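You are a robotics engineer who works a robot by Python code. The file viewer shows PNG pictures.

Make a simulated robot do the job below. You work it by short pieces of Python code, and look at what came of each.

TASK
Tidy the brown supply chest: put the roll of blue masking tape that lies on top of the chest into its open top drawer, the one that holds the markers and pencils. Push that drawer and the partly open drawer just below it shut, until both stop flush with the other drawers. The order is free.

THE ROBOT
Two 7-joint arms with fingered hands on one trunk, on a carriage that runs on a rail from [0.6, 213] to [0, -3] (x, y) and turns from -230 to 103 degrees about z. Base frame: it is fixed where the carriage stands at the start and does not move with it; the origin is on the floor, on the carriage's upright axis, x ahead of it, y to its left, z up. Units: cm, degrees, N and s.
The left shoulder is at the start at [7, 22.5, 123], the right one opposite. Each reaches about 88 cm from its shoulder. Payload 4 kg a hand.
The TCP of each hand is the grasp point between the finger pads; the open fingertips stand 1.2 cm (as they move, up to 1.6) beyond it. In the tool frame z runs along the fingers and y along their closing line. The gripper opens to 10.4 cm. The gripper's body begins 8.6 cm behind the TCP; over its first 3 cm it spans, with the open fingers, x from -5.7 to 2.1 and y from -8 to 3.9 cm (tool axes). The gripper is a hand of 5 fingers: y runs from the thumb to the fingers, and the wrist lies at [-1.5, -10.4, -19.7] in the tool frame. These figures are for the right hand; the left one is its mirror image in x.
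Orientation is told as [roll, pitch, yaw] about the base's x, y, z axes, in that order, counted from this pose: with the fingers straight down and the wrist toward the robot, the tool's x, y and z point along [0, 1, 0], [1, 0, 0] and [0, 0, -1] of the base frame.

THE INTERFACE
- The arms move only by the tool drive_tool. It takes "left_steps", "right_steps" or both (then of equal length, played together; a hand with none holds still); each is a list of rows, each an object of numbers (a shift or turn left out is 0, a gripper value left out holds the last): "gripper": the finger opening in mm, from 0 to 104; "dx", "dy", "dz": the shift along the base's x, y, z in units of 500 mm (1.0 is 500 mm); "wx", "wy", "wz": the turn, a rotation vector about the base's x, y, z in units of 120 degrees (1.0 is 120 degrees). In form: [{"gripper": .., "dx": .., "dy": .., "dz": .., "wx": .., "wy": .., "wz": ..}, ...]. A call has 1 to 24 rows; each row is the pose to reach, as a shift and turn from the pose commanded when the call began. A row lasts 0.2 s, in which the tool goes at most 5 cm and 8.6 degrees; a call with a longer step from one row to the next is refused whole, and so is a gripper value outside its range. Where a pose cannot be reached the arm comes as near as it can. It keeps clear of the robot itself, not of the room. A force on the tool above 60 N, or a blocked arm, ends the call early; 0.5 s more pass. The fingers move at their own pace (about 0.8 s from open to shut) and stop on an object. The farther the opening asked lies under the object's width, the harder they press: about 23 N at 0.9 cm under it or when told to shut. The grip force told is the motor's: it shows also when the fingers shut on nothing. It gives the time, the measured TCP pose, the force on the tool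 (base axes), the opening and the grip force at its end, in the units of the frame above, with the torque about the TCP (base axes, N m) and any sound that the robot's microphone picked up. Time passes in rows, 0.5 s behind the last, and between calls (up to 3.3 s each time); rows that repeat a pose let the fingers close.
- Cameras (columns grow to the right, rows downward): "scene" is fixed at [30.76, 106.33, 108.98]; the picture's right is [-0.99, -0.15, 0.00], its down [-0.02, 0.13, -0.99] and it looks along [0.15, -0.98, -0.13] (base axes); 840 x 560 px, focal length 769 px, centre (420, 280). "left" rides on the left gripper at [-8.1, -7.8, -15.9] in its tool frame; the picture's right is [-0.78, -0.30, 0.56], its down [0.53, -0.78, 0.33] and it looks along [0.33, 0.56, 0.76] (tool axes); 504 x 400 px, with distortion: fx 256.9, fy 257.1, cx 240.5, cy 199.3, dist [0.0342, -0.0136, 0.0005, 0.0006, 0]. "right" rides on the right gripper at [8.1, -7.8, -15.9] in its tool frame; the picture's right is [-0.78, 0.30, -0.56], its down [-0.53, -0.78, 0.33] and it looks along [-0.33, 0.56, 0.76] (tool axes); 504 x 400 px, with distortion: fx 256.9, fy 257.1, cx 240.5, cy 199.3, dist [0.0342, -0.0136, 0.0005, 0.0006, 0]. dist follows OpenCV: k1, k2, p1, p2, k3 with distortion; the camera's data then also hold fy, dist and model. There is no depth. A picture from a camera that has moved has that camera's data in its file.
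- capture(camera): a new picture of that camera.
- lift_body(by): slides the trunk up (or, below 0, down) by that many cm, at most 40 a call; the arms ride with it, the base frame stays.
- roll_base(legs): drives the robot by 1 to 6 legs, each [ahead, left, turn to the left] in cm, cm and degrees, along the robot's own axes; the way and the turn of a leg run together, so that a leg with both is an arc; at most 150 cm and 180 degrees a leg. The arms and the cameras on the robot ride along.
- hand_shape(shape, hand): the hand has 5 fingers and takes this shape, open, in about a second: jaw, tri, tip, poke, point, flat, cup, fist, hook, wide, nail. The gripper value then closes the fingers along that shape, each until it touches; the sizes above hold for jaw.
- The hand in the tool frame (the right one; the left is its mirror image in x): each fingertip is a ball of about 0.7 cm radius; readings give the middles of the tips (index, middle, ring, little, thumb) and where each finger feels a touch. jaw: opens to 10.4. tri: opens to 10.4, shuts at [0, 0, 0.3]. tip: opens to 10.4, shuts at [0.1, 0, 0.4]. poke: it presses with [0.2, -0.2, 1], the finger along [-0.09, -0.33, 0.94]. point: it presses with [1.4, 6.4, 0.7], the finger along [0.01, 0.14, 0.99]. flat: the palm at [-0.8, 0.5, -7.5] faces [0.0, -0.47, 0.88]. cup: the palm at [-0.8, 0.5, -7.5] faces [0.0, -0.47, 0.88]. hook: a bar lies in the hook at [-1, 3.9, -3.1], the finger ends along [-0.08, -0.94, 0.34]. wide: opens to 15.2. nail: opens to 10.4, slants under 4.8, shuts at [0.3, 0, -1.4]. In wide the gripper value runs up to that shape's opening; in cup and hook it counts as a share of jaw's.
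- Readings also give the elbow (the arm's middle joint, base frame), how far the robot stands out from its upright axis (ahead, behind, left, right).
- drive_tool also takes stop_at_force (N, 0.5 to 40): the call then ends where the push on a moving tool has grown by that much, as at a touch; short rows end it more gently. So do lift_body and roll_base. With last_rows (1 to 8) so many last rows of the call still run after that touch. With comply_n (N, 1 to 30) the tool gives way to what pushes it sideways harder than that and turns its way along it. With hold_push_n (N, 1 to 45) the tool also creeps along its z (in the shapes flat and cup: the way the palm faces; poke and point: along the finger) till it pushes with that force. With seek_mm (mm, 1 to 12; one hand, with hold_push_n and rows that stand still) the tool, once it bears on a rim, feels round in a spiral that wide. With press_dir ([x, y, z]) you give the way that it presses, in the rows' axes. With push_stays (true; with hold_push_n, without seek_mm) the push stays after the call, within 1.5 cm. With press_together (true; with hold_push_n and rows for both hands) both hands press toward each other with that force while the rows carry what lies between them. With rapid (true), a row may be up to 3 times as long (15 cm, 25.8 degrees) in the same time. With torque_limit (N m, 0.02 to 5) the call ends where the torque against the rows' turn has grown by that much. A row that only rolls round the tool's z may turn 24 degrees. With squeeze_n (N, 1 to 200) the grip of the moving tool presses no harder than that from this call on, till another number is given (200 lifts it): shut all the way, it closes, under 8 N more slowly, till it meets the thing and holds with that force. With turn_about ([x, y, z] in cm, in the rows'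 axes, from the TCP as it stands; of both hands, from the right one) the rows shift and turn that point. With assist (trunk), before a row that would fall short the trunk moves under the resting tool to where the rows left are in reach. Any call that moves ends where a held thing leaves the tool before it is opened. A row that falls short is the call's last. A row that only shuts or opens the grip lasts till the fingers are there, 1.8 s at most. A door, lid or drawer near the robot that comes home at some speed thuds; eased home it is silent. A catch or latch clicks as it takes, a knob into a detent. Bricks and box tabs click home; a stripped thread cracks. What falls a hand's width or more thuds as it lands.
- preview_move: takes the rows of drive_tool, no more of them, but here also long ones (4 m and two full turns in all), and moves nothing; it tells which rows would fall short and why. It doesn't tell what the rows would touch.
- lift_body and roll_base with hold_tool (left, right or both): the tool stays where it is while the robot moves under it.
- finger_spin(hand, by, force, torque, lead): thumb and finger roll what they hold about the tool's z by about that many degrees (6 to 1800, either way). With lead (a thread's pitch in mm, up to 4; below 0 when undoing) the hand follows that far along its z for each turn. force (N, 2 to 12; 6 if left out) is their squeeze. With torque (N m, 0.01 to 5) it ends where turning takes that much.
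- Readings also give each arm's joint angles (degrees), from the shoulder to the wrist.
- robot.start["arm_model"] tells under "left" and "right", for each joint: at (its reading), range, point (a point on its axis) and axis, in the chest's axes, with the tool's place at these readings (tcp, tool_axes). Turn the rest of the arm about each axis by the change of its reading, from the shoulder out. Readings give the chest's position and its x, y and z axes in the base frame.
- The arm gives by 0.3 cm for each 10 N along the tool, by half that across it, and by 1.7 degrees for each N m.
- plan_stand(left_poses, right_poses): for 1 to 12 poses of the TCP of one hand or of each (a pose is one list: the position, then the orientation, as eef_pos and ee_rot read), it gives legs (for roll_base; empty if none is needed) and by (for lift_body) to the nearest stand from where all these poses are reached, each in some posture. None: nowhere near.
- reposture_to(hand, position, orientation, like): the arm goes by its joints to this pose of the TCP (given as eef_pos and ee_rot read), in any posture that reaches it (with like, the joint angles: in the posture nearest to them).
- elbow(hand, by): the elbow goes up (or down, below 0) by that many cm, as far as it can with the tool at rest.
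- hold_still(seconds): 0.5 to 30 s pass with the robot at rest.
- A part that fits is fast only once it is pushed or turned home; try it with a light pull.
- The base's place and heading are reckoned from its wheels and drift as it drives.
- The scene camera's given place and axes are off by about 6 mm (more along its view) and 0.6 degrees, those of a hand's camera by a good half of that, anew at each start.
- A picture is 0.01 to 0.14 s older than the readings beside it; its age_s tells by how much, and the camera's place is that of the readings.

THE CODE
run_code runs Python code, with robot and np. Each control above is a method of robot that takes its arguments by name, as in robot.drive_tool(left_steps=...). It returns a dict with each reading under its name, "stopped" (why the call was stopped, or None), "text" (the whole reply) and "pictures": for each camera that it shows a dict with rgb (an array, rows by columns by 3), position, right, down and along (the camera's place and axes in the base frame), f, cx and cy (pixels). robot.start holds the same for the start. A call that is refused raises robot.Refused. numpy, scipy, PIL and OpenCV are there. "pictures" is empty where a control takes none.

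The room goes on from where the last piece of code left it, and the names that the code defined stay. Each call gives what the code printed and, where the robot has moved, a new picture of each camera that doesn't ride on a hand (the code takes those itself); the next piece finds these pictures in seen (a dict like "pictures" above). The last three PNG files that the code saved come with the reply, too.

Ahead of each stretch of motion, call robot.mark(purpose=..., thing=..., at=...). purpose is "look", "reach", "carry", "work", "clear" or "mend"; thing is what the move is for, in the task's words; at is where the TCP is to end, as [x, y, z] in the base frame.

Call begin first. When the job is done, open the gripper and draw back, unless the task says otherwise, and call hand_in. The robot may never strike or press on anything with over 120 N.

Request:
begin()

```text
The code runs in /workdir/runs/start0.
time_s: 0.0
left_eef_pos: [60.02, 9.13, 109.06]
left_ee_rot: [0.0, 0.0, 0.0]
left_ft_force: [-0.2, 0.3, 0.0]
left_moment: [0.03, -0.02, -0.03]
left_width: 10.36
left_grasp_force: 0.1
left_shape: jaw
left_fingertips: [[-0.63, 5.73, 0.35], [1.15, 6.03, 0.48], [2.78, 6.02, -0.09], [4.26, 5.66, -1.84], [0.08, -5.9, 0.22]]
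left_joint angles: [83.3, 31.6, -71.3, 102.0, 53.3, -90.7, 63.9]
left_elbow: [36.77, 38.47, 120.07]
right_eef_pos: [37.88, -35.71, 116.7]
right_ee_rot: [0.0, -0.1, -0.1]
right_ft_force: [0.1, -0.3, -0.4]
right_moment: [-0.02, 0.0, -0.02]
right_width: 10.36
right_grasp_force: 0.0
right_shape: jaw
right_fingertips: [[0.6, 5.87, 0.3], [-1.07, 5.86, 0.39], [-2.79, 5.9, 0.02], [-4.25, 5.71, -1.98], [-0.01, -5.94, 0.17]]
right_joint angles: [20.6, 72.7, 21.6, 135.9, -98.6, 104.9, -140.9]
right_elbow: [12.16, -55.33, 114.77]
trunk travel left (down, up): [-72.5, 21.5]
robot x, y, heading: [-0.04, -0.09, -0.0]
stands out: [67.7, 22.8, 235.0, 62.9]
chest position: [-0.0, -0.04, 122.98]
chest axes: [[1.0, 0.0, 0.0], [0.0, 1.0, 0.0], [0.0, 0.0, 1.0]]
at 0 s; pictures: scene
```

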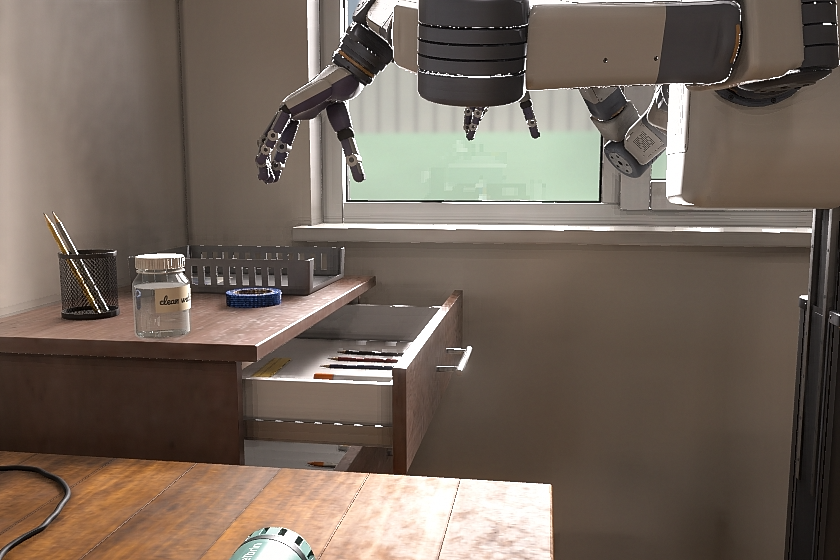

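```python
from PIL import Image
print(robot.start.keys())
print(robot.start['arm_model'])
def save(p,name,scale=1):
    im=Image.fromarray(np.asarray(p['rgb']).astype('uint8'))
    if scale!=1: im=im.resize((int(im.width*scale),int(im.height*scale)),Image.LANCZOS)
    im.save(name)
def info(p): return {k:v for k,v in p.items() if k!='rgb'}
S0=robot.start['pictures']['scene']; print(info(S0))
r=robot.capture(camera='left'); L0=r['pictures']['left']; print(info(L0)); save(L0,'L0.png',2)
r=robot.capture(camera='right'); R0=r['pictures']['right']; print(info(R0)); save(R0,'R0.png',2)
save(S0,'S0.png',2)
```

```text
dict_keys(['stopped', 'text', 'time_s', 'left_eef_pos', 'left_ee_rot', 'left_ft_force', 'left_moment', 'left_width', 'left_grasp_force', 'left_shape', 'left_fingertips', 'left_joint angles', 'left_elbow', 'right_eef_pos', 'right_ee_rot', 'right_ft_force', 'right_moment', 'right_width', 'right_grasp_force', 'right_shape', 'right_fingertips', 'right_joint angles', 'right_elbow', 'trunk travel left (down, up)', 'robot x, y, heading', 'stands out', 'chest position', 'chest axes', 'pictures', 'arm_model'])
{'left': {'at': [83.31, 31.63, -71.35, 102.01, 53.25, -90.74, 63.94], 'range': [[-66.0, 170.0], [-23.0, 147.0], [-147.0, 147.0], [2.0, 144.0], [-164.0, 164.0], [-115.0, 115.0], [-172.0, 172.0]], 'point': [[7.0, 15.5, 0.0], [7.0, 22.5, 0.0], [15.62, 27.85, -1.01], [36.81, 38.72, -2.85], [42.2, 30.21, -0.13], [49.67, 10.67, 5.85], [52.98, 10.67, 1.46]], 'axis': [[0.0, -1.0, 0.0], [0.1165, 0.0, 0.9932], [-0.8456, -0.5245, 0.0992], [0.0562, -0.2723, -0.9606], [-0.3433, 0.8982, -0.2747], [-0.7176, -0.4395, -0.5403], [-0.6016, 0.0001, 0.7988]], 'slides': [False, False, False, False, False, False, False], 'tcp': [60.11, 9.16, -13.88], 'tool_axes': [[0.0, 1.0, -0.0002], [1.0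, 0.0, -0.0003], [-0.0003, -0.0002, -1.0]]}, 'right': {'at': [20.62, 72.66, 21.63, 135.87, -98.63, 104.94, -140.93], 'range': [[-66.0, 170.0], [-23.0, 147.0], [-147.0, 147.0], [2.0, 144.0], [-164.0, 164.0], [-115.0, 115.0], [-172.0, 172.0]], 'point': [[7.0, -15.5, 0.0], [7.0, -22.5, 0.0], [8.07, -32.24, -2.85], [12.06, -55.18, -8.17], [17.82, -50.43, -0.88], [27.49, -37.18, 13.42], [30.8, -37.18, 9.03]], 'axis': [[0.0, -1.0, 0.0], [-0.9359, 0.0, -0.3523], [0.105, -0.9546, -0.2789], [-0.6575, -0.277, 0.7006], [0.4441, 0.6087, 0.6575], [-0.5031, 0.7766, -0.3792], [0.6018, -0.0001, -0.7987]], 'slides': [False, False, False, False, False, False, False], 'tcp': [37.93, -35.68, -6.3], 'tool_axes': [[0.0003, 1.0, 0.0002], [1.0, -0.0003, 0.0], [0.0, 0.0002, -1.0]]}}
{'position': array([ 30.76, 106.33, 108.98]), 'right': array([-0.9892, -0.1466,  0.    ]), 'down': array([-0.0193,  0.1304, -0.9913]), 'along': array([ 0.1453, -0.9806, -0.1318]), 'f': 769.3, 'cx': 420.0, 'cy': 280.0, 'age_s': 0.08}
{'position': array([ 52.32,   0.97, 125.04]), 'right': array([-0.2959, -0.7763, -0.5565]), 'down': array([-0.7766,  0.5348, -0.333 ]), 'along': array([ 0.5562,  0.3336, -0.7612]), 'f': 256.9, 'cx': 240.5, 'cy': 199.3, 'fy': 257.1, 'dist': array([ 0.0342, -0.0136,  0.0005,  0.0006,  0.    ]), 'model': 'radial', 'age_s': 0.036}
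{'position': array([ 30.06, -27.72, 132.47]), 'right': array([ 0.2961, -0.7763,  0.5565]), 'down': array([-0.7773, -0.5344, -0.3318]), 'along': array([ 0.555 , -0.3344, -0.7616]), 'f': 256.9, 'cx': 240.5, 'cy': 199.3, 'fy': 257.1, 'dist': array([ 0.0342, -0.0136,  0.0005,  0.0006,  0.    ]), 'model': 'radial', 'age_s': 0.027}
at 0 s; pictures: L0.png, R0.png, S0.png
```

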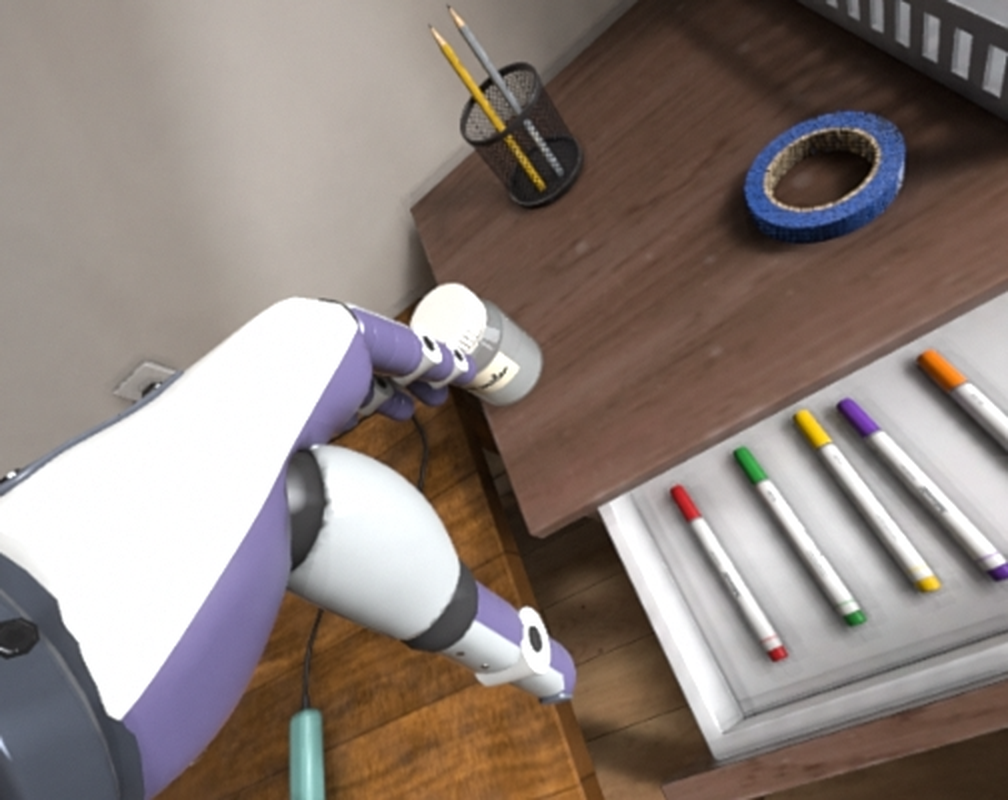

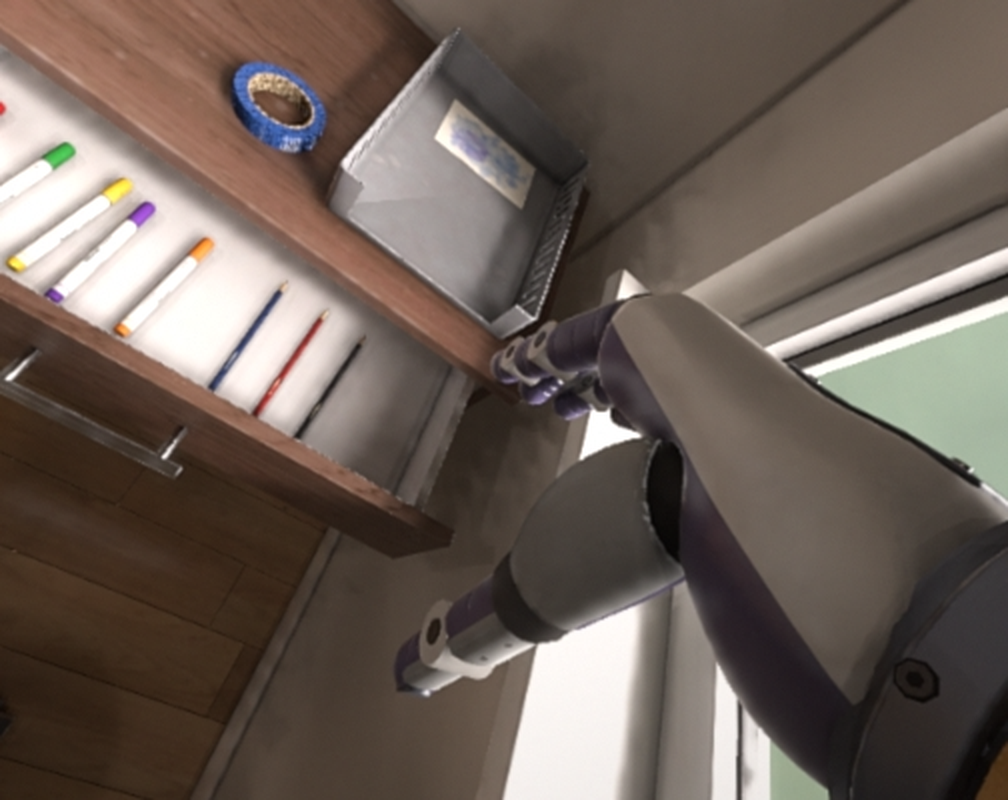

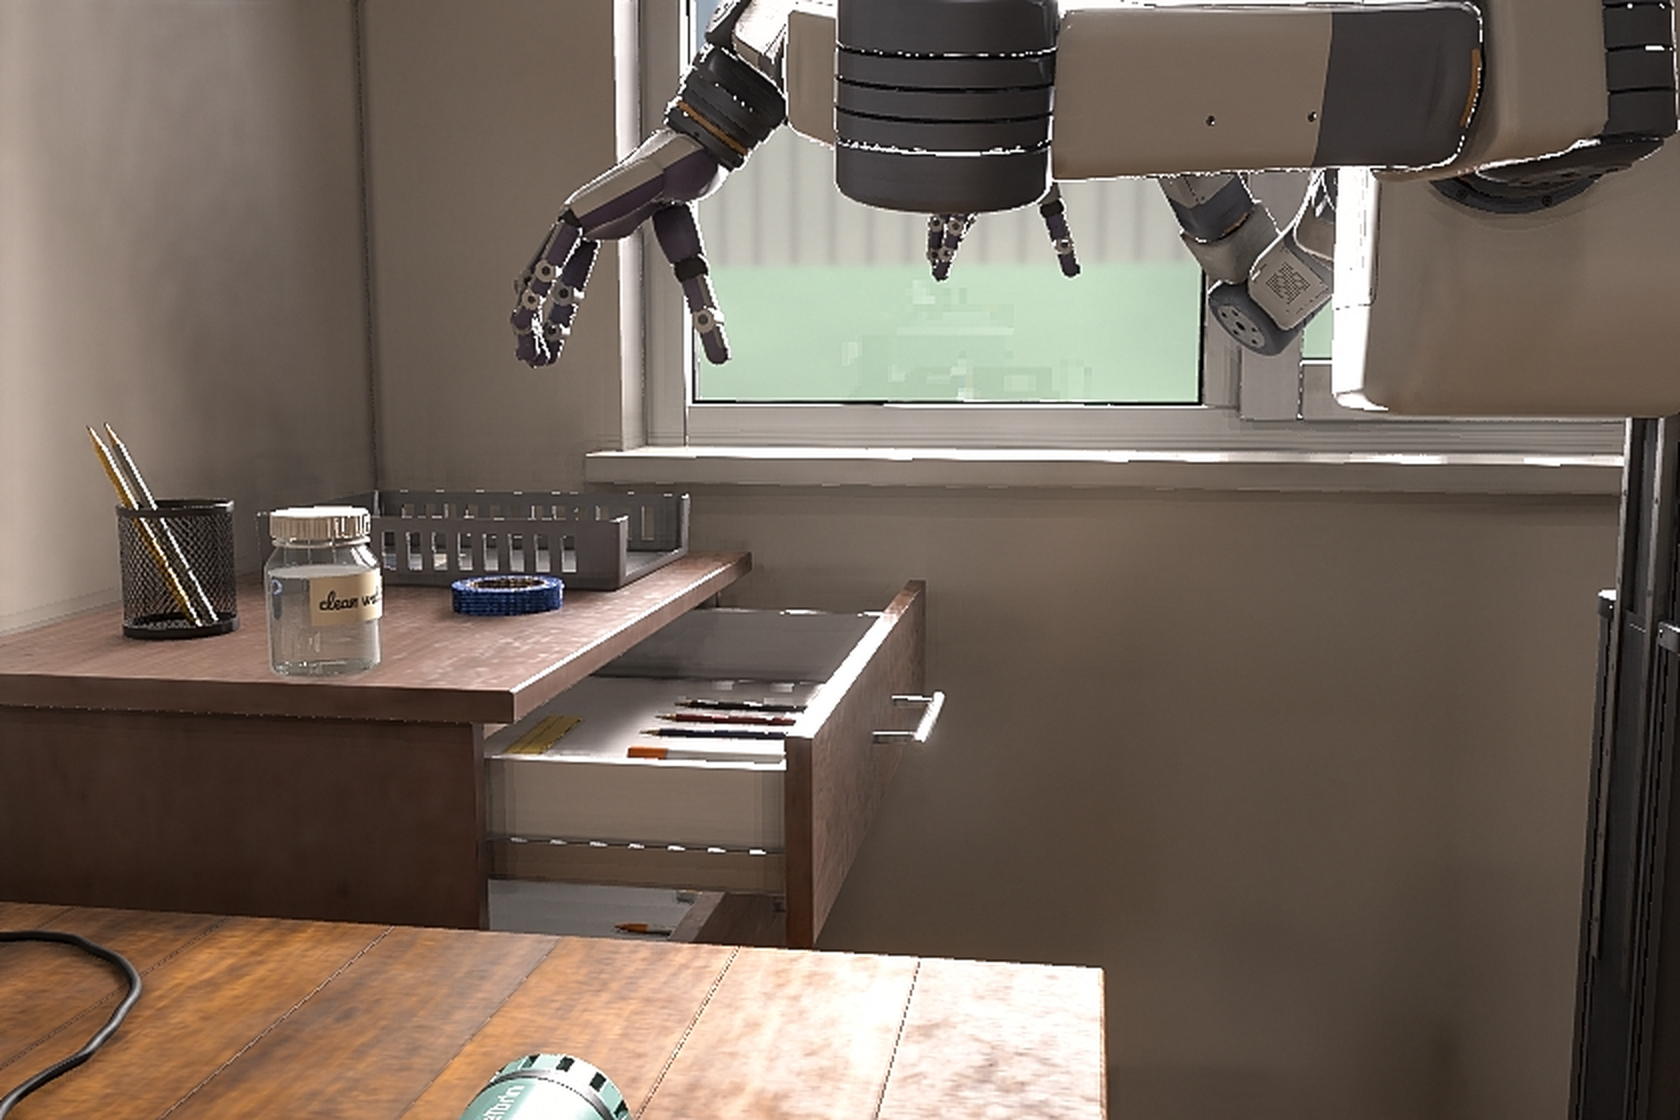

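```python
import cv2
def ray(p,u,v):
    f=p['f']; fy=p.get('fy',f)
    if 'dist' in p:
        K=np.array([[f,0,p['cx']],[0,fy,p['cy']],[0,0,1.]])
        x,y=cv2.undistortPoints(np.array([[[u,v]]],float),K,np.array(p['dist'],float))[0,0]
    else: x,y=(u-p['cx'])/f,(v-p['cy'])/fy
    d=np.array(p['along'])+x*np.array(p['right'])+y*np.array(p['down'])
    return np.array(p['position'],float),d/np.linalg.norm(d)
def proj(p,X):
    X=np.atleast_2d(np.array(X,float))-np.array(p['position'])
    c=np.stack([X@p['right'],X@p['down'],X@p['along']],1)
    f=p['f']; fy=p.get('fy',f)
    K=np.array([[f,0,p['cx']],[0,fy,p['cy']],[0,0,1.]])
    d=np.array(p.get('dist',np.zeros(5)),float)
    return cv2.projectPoints(c,np.zeros(3),np.zeros(3),K,d)[0][:,0]
def tri(*obs):
    A=np.zeros((3,3));b=np.zeros(3);rs=[]
    for p,u,v in obs:
        o,d=ray(p,u,v);M=np.eye(3)-np.outer(d,d);A+=M;b+=M@o;rs.append((o,M))
    X=np.linalg.solve(A,b)
    return X.round(2),[round(float(np.linalg.norm(M@(X-o))),2) for o,M in rs]
def onp(p,u,v,ax,val):
    o,d=ray(p,u,v);return (o+d*(val-o[ax])/d[ax]).round(2)
def crop(p,box,name,scale=5):
    im=Image.fromarray(np.asarray(p['rgb']).astype('uint8')).crop(box)
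    im=im.resize((im.width*scale,im.height*scale),Image.BICUBIC); im.save(name)
print('tape',tri((S0,253.5,291),(L0,411.5,84.5),(R0,141,51.5)))
print('top near front corner',tri((S0,256,345),(L0,265.5,267)))
print('drawer front near top corner inner',tri((S0,393,368.5),(L0,332,394)))
print('drawer front far outer',tri((S0,462.5,290),(R0,226,272)),tri((S0,462.5,290),(R0,196,279)))
print('orange cap',tri((S0,314,376),(L0,463,177),(R0,104,121)))
print('blue pencil tip',tri((S0,321,366.5),(R0,143,141)))
print('red pencil tip',tri((S0,329,358),(R0,163.5,155)))
print('black pencil tip',tri((S0,338,352),(R0,182.5,168)))
print('handle far end',tri((S0,469,347),(R0,89,236)))
crop(S0,(200,260,490,480),'a.png',5)
crop(L0,(330,20,504,200),'b.png',6)
crop(R0,(0,0,280,300),'c.png',4)
```

```text
tape (array([ 76.66, -13.54,  90.73]), [0.48, 0.34, 0.21])
top near front corner (array([64.96, 16.9 , 88.59]), [0.42, 0.42])
drawer front near top corner inner (array([47.88, 15.9 , 85.8 ]), [0.38, 0.38])
drawer front far outer (array([ 45.88, -50.65,  86.21]), [0.78, 0.78]) (array([ 43.7 , -45.24,  86.53]), [0.97, 0.97])
orange cap (array([ 66.88, -14.  ,  76.6 ]), [0.56, 0.34, 0.23])
blue pencil tip (array([ 68.16, -22.82,  76.15]), [0.62, 0.62])
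red pencil tip (array([ 68.13, -28.45,  76.3 ]), [0.52, 0.52])
black pencil tip (array([ 67.97, -34.01,  76.25]), [0.65, 0.65])
handle far end (array([ 42.18, -25.71,  79.67]), [0.55, 0.55])
at 0 s; pictures: a.png, b.png, c.png
```

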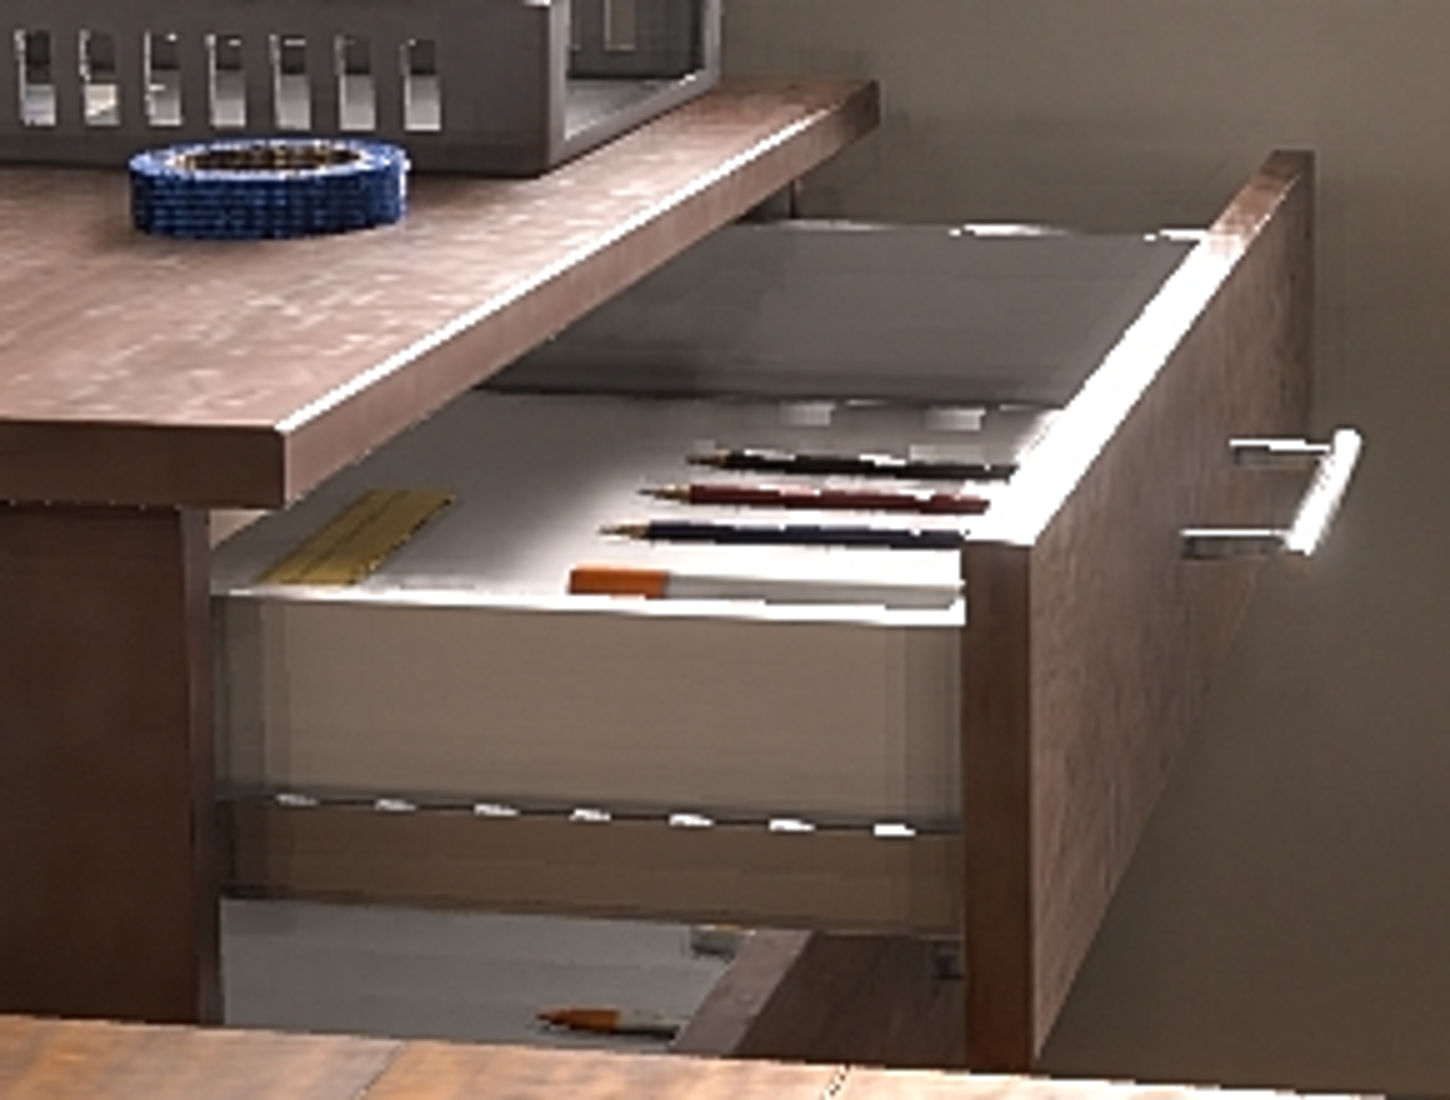

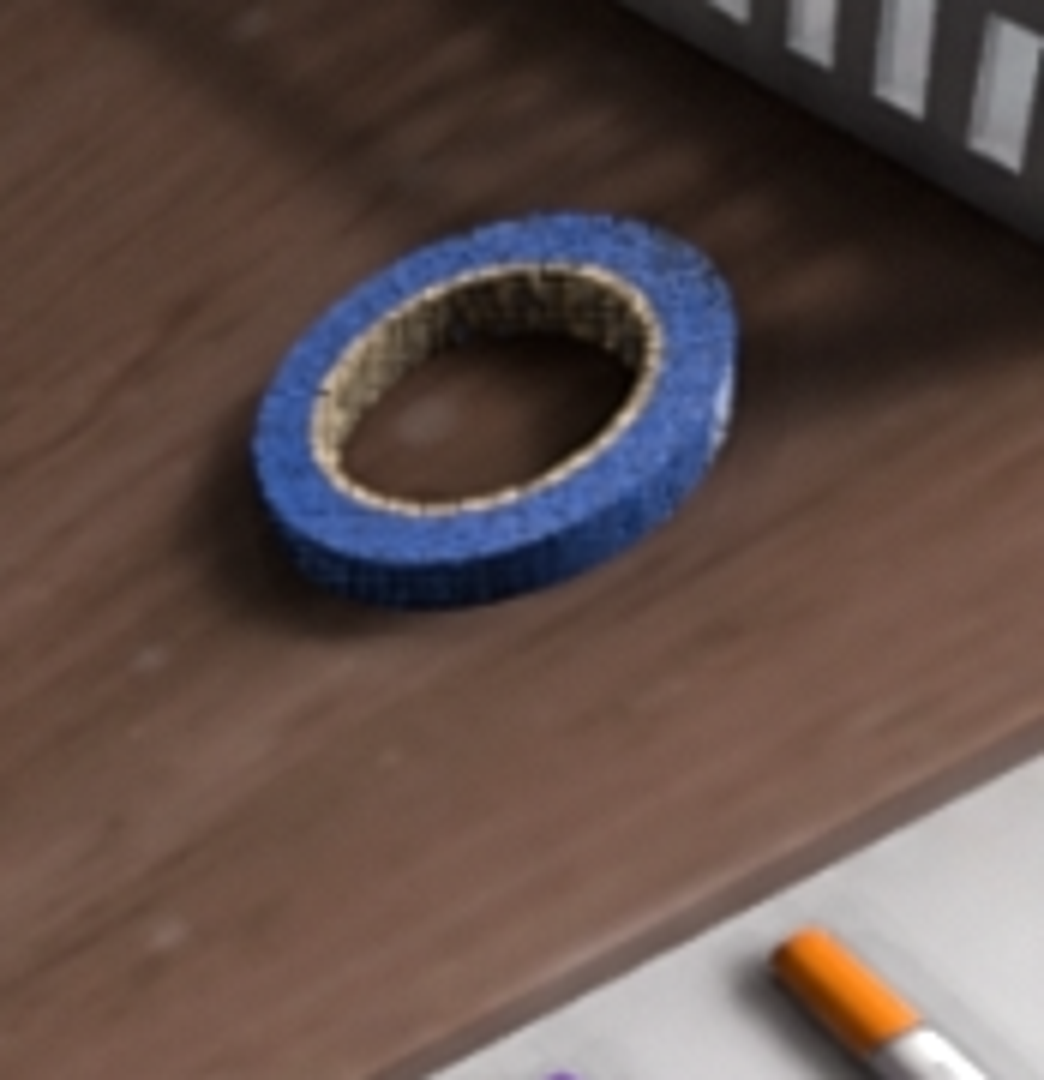

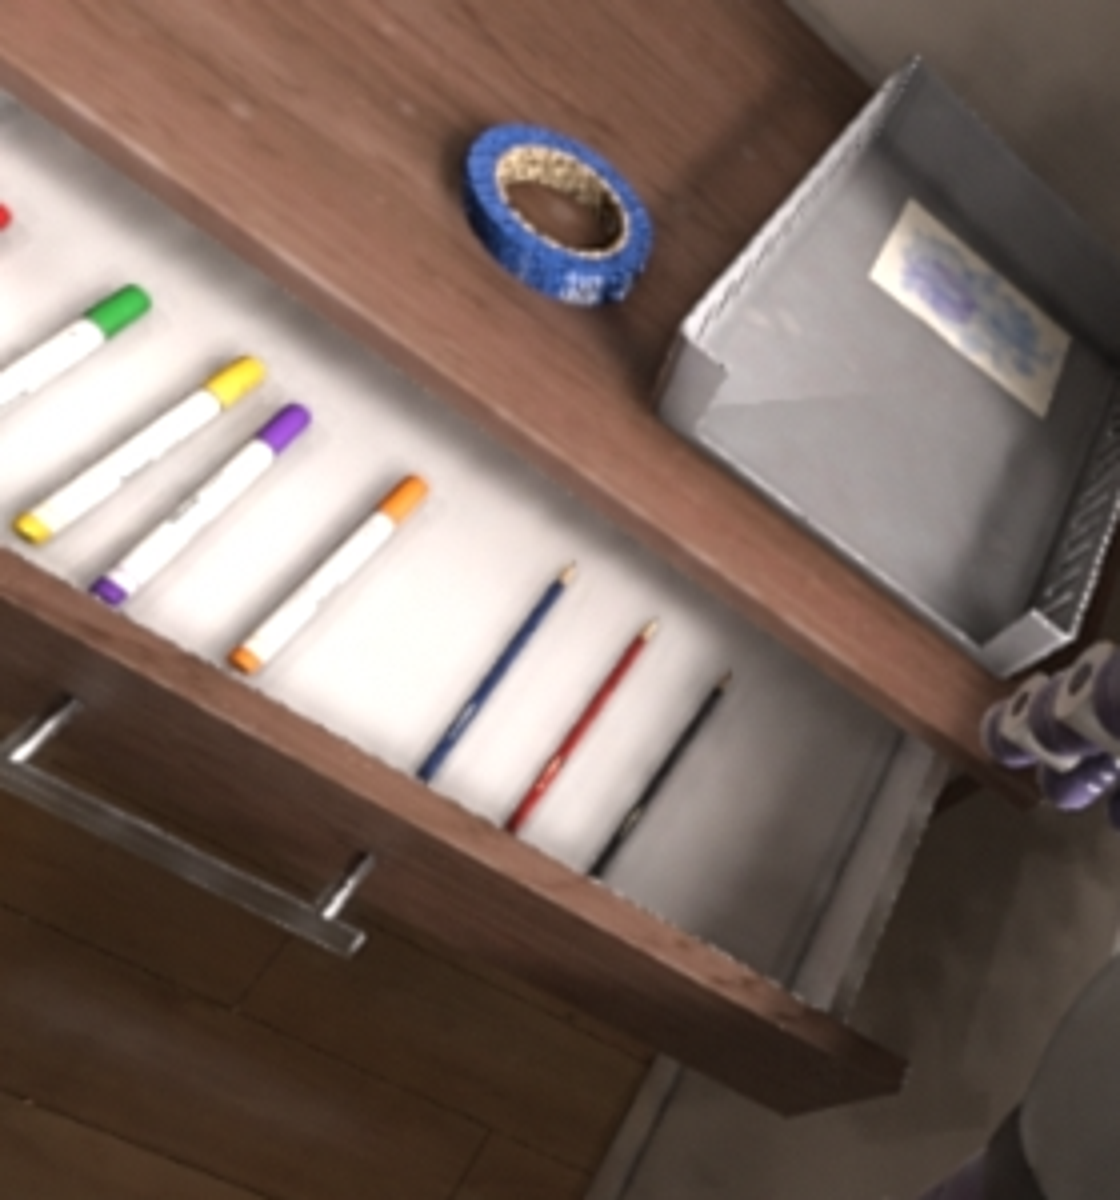

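```python
from PIL import ImageDraw
def ortho(p,z,xr=(35,105),yr=(-60,25),s=12):
    xs=np.arange(xr[1],xr[0],-1/s); ys=np.arange(yr[1],yr[0],-1/s)
    Y,X=np.meshgrid(ys,xs)
    P=np.stack([X.ravel(),Y.ravel(),np.full(X.size,z)],1)-p['position']
    c=np.stack([P@p['right'],P@p['down'],P@p['along']],1)
    x=c[:,0]/c[:,2];y=c[:,1]/c[:,2];r2=x*x+y*y
    k=p.get('dist',np.zeros(5))
    g=1+k[0]*r2+k[1]*r2*r2
    xd=x*g+2*k[2]*x*y+k[3]*(r2+2*x*x); yd=y*g+k[2]*(r2+2*y*y)+2*k[3]*x*y
    u=xd*p['f']+p['cx'];v=yd*p.get('fy',p['f'])+p['cy']
    bad=(c[:,2]<=0)|(r2>3);u[bad]=-10
    im=cv2.remap(np.asarray(p['rgb']).astype('uint8'),u.reshape(X.shape).astype('f4'),v.reshape(X.shape).astype('f4'),cv2.INTER_CUBIC)
    im=Image.fromarray(im);d=ImageDraw.Draw(im)
    for xx in range(int(np.ceil(xr[0]/5)*5),xr[1]+1,5):
        d.line([(0,(xr[1]-xx)*s),(im.width,(xr[1]-xx)*s)],fill=(0,255,255),width=1); d.text((2,(xr[1]-xx)*s),str(xx),fill=(255,0,0))
    for yy in range(int(np.ceil(yr[0]/5)*5),yr[1]+1,5):
        d.line([((yr[1]-yy)*s,0),((yr[1]-yy)*s,im.height)],fill=(0,255,255),width=1); d.text(((yr[1]-yy)*s+2,2),str(yy),fill=(255,0,0))
    return im
ortho(R0,76.2).save('a.png'); ortho(L0,90.7).save('b.png'); ortho(R0,88.4).save('c.png')
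print('green',tri((L0,370,226),(R0,34,73.5)),'yellow',tri((L0,401.5,207.5),(R0,62.5,92)),'purple',tri((L0,423,202),(R0,74,104)),'orange',tri((L0,464,178),(R0,103.5,121)))
print('yellow end',tri((L0,464.5,291.5),(R0,8,131.5)),'purple end',tri((L0,500,285.5),(R0,27,147)))
```

```text
green (array([67.14,  0.97, 76.79]), [0.07, 0.07]) yellow (array([67.4 , -4.66, 76.69]), [0.02, 0.02]) purple (array([66.65, -7.61, 76.46]), [0.04, 0.04]) orange (array([ 66.97, -13.91,  76.77]), [0.0, 0.0])
yellow end (array([53.48, -4.12, 76.75]), [0.07, 0.07]) purple end (array([52.73, -7.87, 76.63]), [0.09, 0.09])
at 0 s; pictures: a.png, b.png, c.png
```

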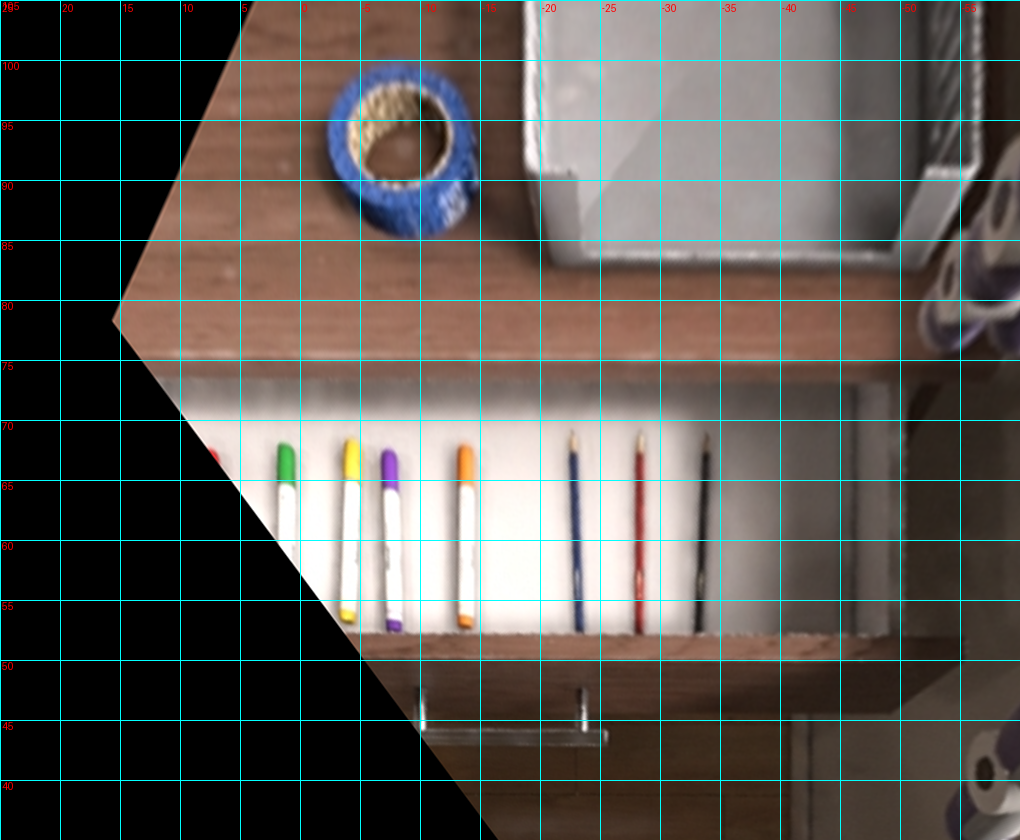

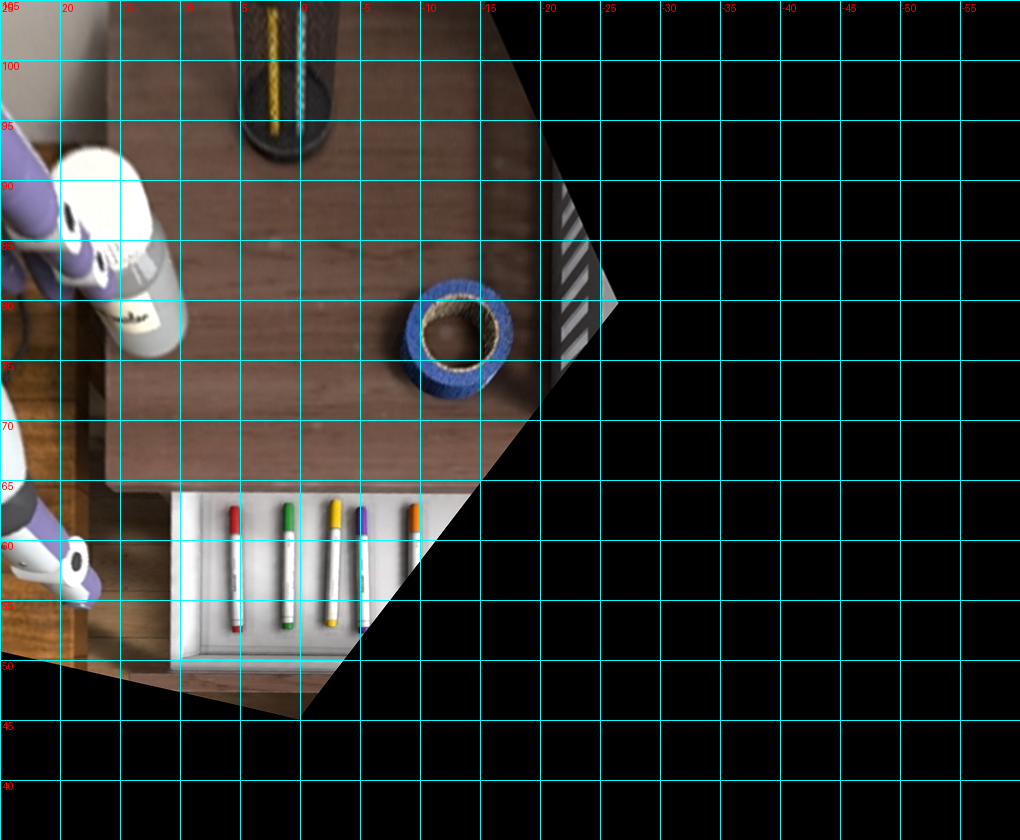

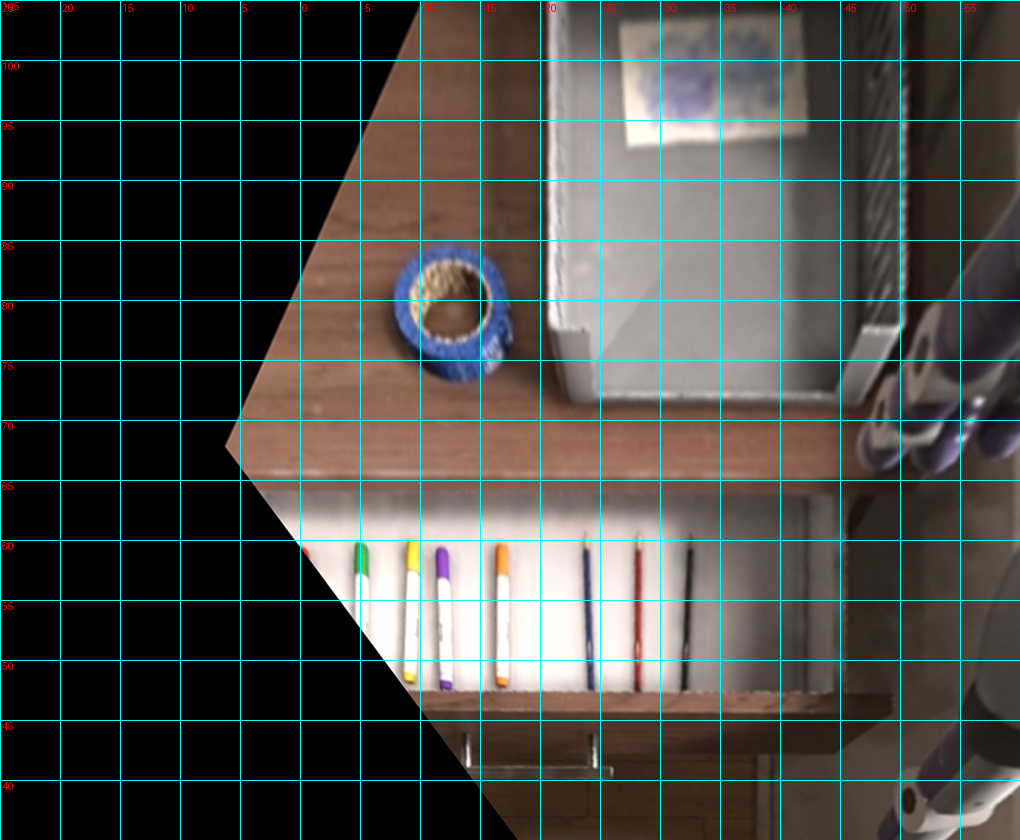

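```python
def overlay(p,curves,box,name,scale=6):
    im=Image.fromarray(np.asarray(p['rgb']).astype('uint8')).crop(box)
    im=im.resize((im.width*scale,im.height*scale),Image.BICUBIC); d=ImageDraw.Draw(im)
    for c in curves:
        uv=(proj(p,c)+0.5-np.array(box[:2]))*scale
        d.line([tuple(q) for q in uv],fill=(255,255,0),width=1)
    if name: im.save(name)
    return im
def circ(c,r,n=60):
    t=np.linspace(0,2*np.pi,n);return np.stack([c[0]+r*np.cos(t),c[1]+r*np.sin(t),np.full(n,c[2])],1)
from scipy.optimize import least_squares
from scipy.spatial import ConvexHull
def bluepts(p,box):
    a=np.asarray(p['rgb']).astype('f4')[box[1]:box[3],box[0]:box[2]]
    s=6;a=cv2.resize(a,None,fx=s,fy=s,interpolation=cv2.INTER_CUBIC)
    m=((a[...,2]-a[...,0])>6).astype('uint8')
    m=cv2.morphologyEx(m,cv2.MORPH_OPEN,np.ones((5,5),'uint8'))
    cs,_=cv2.findContours(m,cv2.RETR_EXTERNAL,cv2.CHAIN_APPROX_NONE)
    c=max(cs,key=cv2.contourArea)[:,0].astype(float)
    return (c+0.5)/s-0.5+np.array(box[:2])
def sil_res(p,pts,x,y,z0,h,r):
    uv=proj(p,np.vstack([circ([x,y,z0],r,90),circ([x,y,z0+h],r,90)]))
    t=np.linspace(0,2*np.pi,36,endpoint=False);D=np.stack([np.cos(t),np.sin(t)])
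    return (uv@D).max(0)-(pts@D).max(0)
pl=bluepts(L0,(365,48,460,128));pr=bluepts(R0,(108,24,168,82))
f=least_squares(lambda q:np.r_[sil_res(L0,pl,*q),sil_res(R0,pr,*q)],[77,-13.3,88.4,2.4,4.5],loss='soft_l1',f_scale=0.5)
print(f.x.round(2),np.abs(f.fun).mean())
x,y,z0,h,rr=f.x
cv=[circ([x,y,z0],rr),circ([x,y,z0+h],rr)]
a=overlay(L0,cv,(360,40,470,135),None);b=overlay(R0,cv,(95,10,190,105),None);c=overlay(S0,cv,(210,265,300,325),None)
im=Image.new('RGB',(a.width+b.width,a.height+c.height));im.paste(a,(0,0));im.paste(b,(a.width,0));im.paste(c,(0,a.height));im.save('a.png')
print('top edge L',[onp(L0,u,v,2,88.4) for u,v in [(266,266),(350,224),(480,158)]])
print('front top L',[onp(L0,u,v,2,86) for u,v in [(332,394),(420,363),(500,338)]],[onp(L0,u,v,2,86) for u,v in [(400,390),(500,356)]])
print('front lower far corner',onp(R0,197,278.5,0,46.3),'upper',onp(R0,226,271.5,0,46.3))
print('side panel front edge',onp(S0,243,400,1,16),'front inner',onp(S0,393,400,1,16),'outer',onp(S0,406,400,1,16),'top corner',onp(S0,256.5,346,1,17),onp(S0,256.5,361,1,17))
print('front bottom',onp(S0,407,472,1,16))
for z in (68,69,70): print(z,'lower front',[onp(S0,u,v,2,z) for u,v in [(350,447),(361.5,447),(335,468),(347,470)]])
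crop(L0,(280,230,504,400),'b.png',6)
```

```text
[ 77.39 -13.28  88.79   1.88   4.55] 0.30569999043519586
top edge L [array([65.56, 17.01, 88.4 ]), array([65.03,  2.96, 88.4 ]), array([ 64.62, -12.87,  88.4 ])]
front top L [array([48.28, 15.89, 86.  ]), array([48.55,  4.9 , 86.  ]), array([48.52, -2.99, 86.  ])] [array([46.87,  8.26, 86.  ]), array([47.2 , -1.98, 86.  ])]
front lower far corner [ 46.3  -50.1   74.16] upper [ 46.3  -50.02  87.61]
side panel front edge [66.82 16.   81.06] front inner [47.5  16.   81.89] outer [45.88 16.   81.96] top corner [64.45 17.   88.33] [64.51 17.   86.43]
front bottom [45.78 16.   72.75]
68 lower front [array([58.06, -4.56, 68.  ]), array([56.31, -4.82, 68.  ]), array([58.14,  4.16, 68.  ]), array([56.26,  4.65, 68.  ])]
69 lower front [array([57.39, -1.86, 69.  ]), array([55.69, -2.11, 69.  ]), array([57.47,  6.66, 69.  ]), array([55.64,  7.13, 69.  ])]
70 lower front [array([56.72,  0.85, 70.  ]), array([55.06,  0.6 , 70.  ]), array([56.8 ,  9.15, 70.  ]), array([55.02,  9.61, 70.  ])]
at 0 s; pictures: a.png, b.png
```

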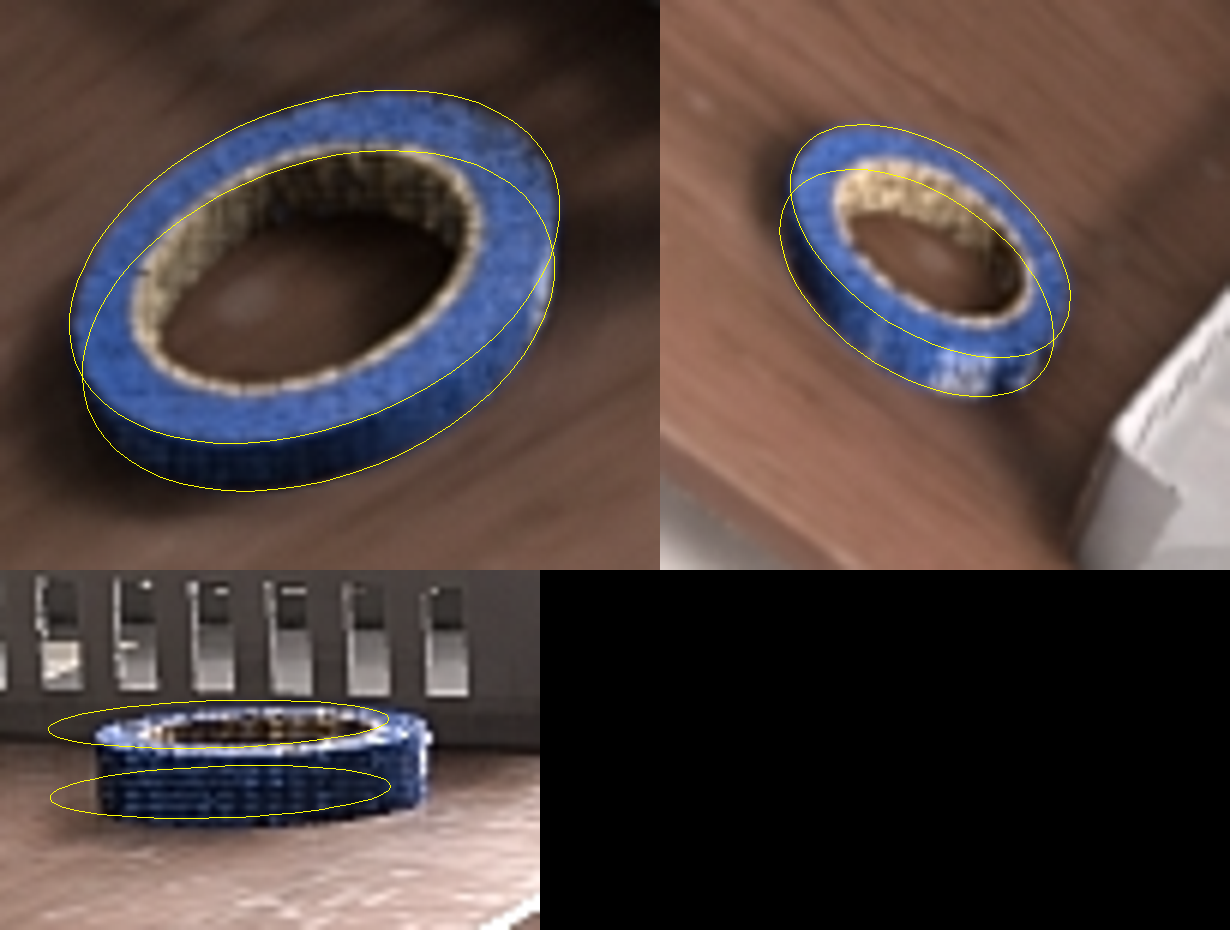

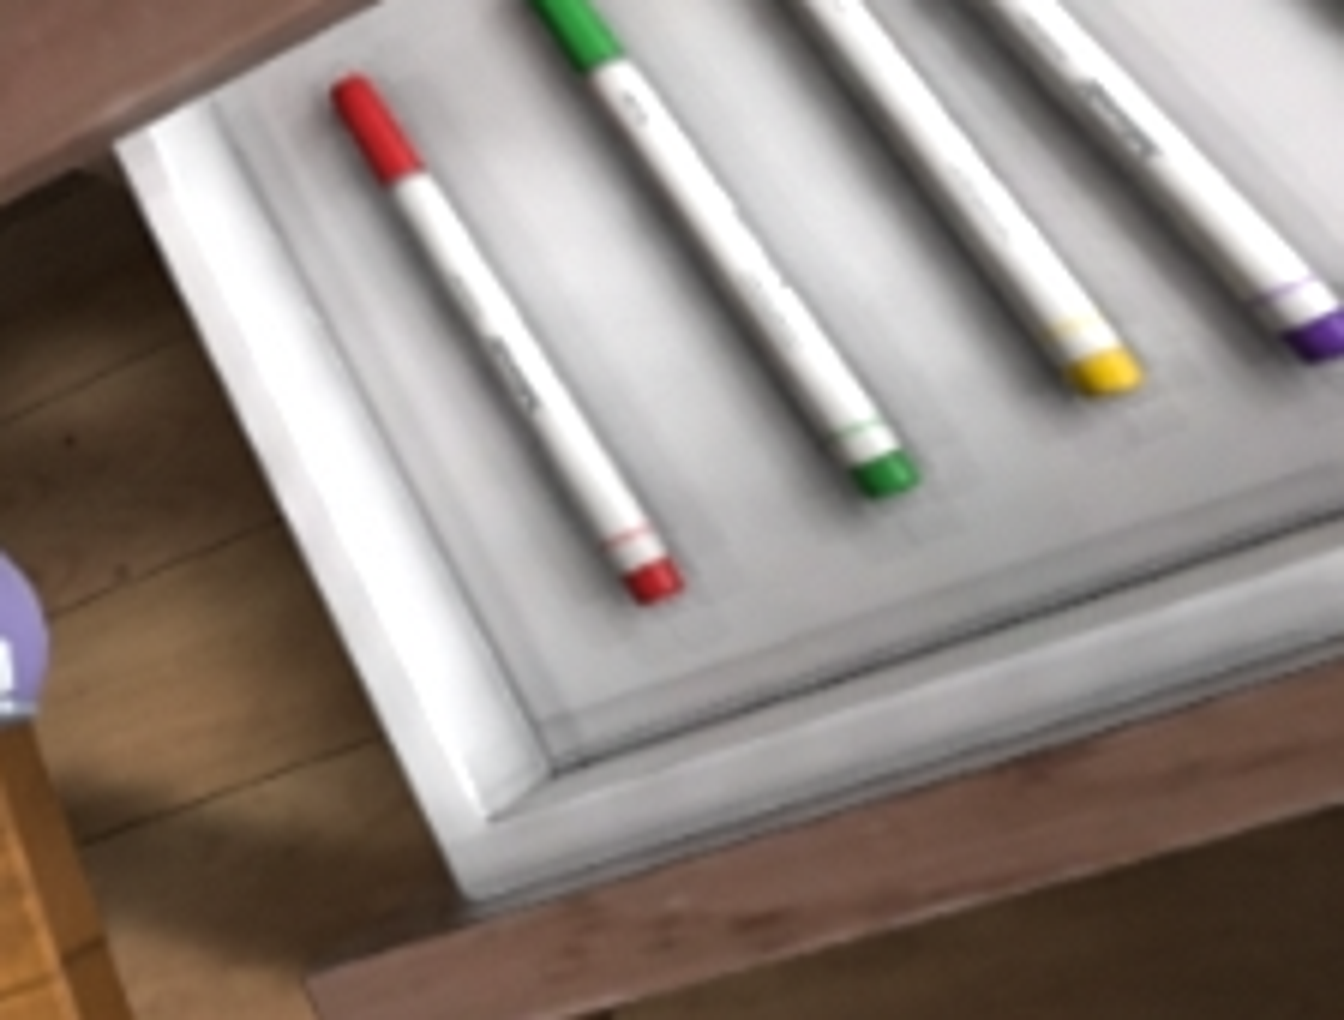

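```python
from scipy.spatial.transform import Rotation as Rot
from scipy.interpolate import PchipInterpolator
T0=np.array([[0,1,0],[1,0,0],[0,0,-1.]])
def RR(e): return Rot.from_euler('xyz',e,degrees=True)
def row(p0,e0,p,e,g=None):
    d=(np.array(p,float)-p0)/50; w=(RR(e)*RR(e0).inv()).as_rotvec(degrees=True)/120
    o=dict(dx=float(d[0]),dy=float(d[1]),dz=float(d[2]),wx=float(w[0]),wy=float(w[1]),wz=float(w[2]))
    if g is not None:o['gripper']=float(g)
    return o
def path(p0,e0,wps,n,grip=None):
    W=np.array([np.r_[p0,e0]]+[np.r_[p,e] for p,e in wps],float)
    seg=np.maximum(np.linalg.norm(np.diff(W[:,:3],axis=0),axis=1),0.55*np.linalg.norm(np.diff(W[:,3:],axis=0),axis=1))
    s=np.r_[0,np.cumsum(seg)];s/=s[-1]
    F=PchipInterpolator(s,W) if len(W)>2 else (lambda t:W[0]+t*(W[1]-W[0]))
    tt=(np.arange(n)+0.5)/n; v=np.minimum(1,np.minimum(tt,1-tt)/0.25); u=np.cumsum(v)/v.sum()
    P=[F(t) for t in u]
    rows=[row(np.array(p0,float),e0,q[:3],q[3:],None if grip is None else grip(t)) for q,t in zip(P,u)]
    Q=np.array([W[0]]+P)
    print('max step',np.linalg.norm(np.diff(Q[:,:3],axis=0),axis=1).max().round(2),np.linalg.norm(np.diff(Q[:,3:],axis=0),axis=1).max().round(2))
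    return rows,Q
def show(r,keys=('stopped','time_s','right_eef_pos','right_ee_rot','right_ft_force','right_moment','right_width','right_grasp_force','right_fingertips','right_joint angles','right_elbow','chest position','left_eef_pos')):
    print(r['text'])
p0=np.array(robot.start['right_eef_pos']);e0=np.array(robot.start['right_ee_rot'])
for yaw in (0,10):
    seq=[([77.4,-12.9,96],[0,0,yaw]),([77.4,-12.9,90.1],[0,0,yaw]),([75,-13,98],[0,0,yaw]),([57,-25,98],[0,0,yaw]),([57,-39.4,92],[0,0,yaw]),([57,-39.4,77.3],[0,0,yaw]),([57,-39.4,92],[0,0,yaw]),([40,-35,92],[0,-45,0]),([42,-33,80],[0,-50,0]),([64,-33,80],[0,-50,0]),([50,-33,78],[0,-50,0]),([50,-33,67],[0,-50,0]),([64,-33,67],[0,-50,0])]
    r=robot.preview_move(right_steps=[row(p0,e0,p,e) for p,e in seq]); print(yaw,r['text'])
```

```text
0 right hand would fall short: row 9, 10, 11, 12, 13 (row 9: joint 5, 7 at its end (1 is at the shoulder); short by 5.2 cm and 3.0 degrees; another posture of the arm reaches the last pose; with assist the robot looks for a place from which the rows are in reach)
right fingertips at the last pose, as now bent (base frame): [[68.0, -32.4, 71.2], [68.2, -34.1, 71.3], [67.9, -35.8, 71.5], [66.3, -37.3, 72.6], [60.4, -33.0, 62.4]]
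10 right hand would fall short: row 9, 10, 11, 12, 13 (row 9: joint 5, 7 at its end (1 is at the shoulder); short by 5.2 cm and 3.0 degrees; another posture of the arm reaches the last pose; with assist the robot looks for a place from which the rows are in reach)
right fingertips at the last pose, as now bent (base frame): [[68.0, -32.4, 71.2], [68.2, -34.1, 71.3], [67.9, -35.8, 71.5], [66.3, -37.3, 72.6], [60.4, -33.0, 62.4]]
at 0 s; pictures: scene
```

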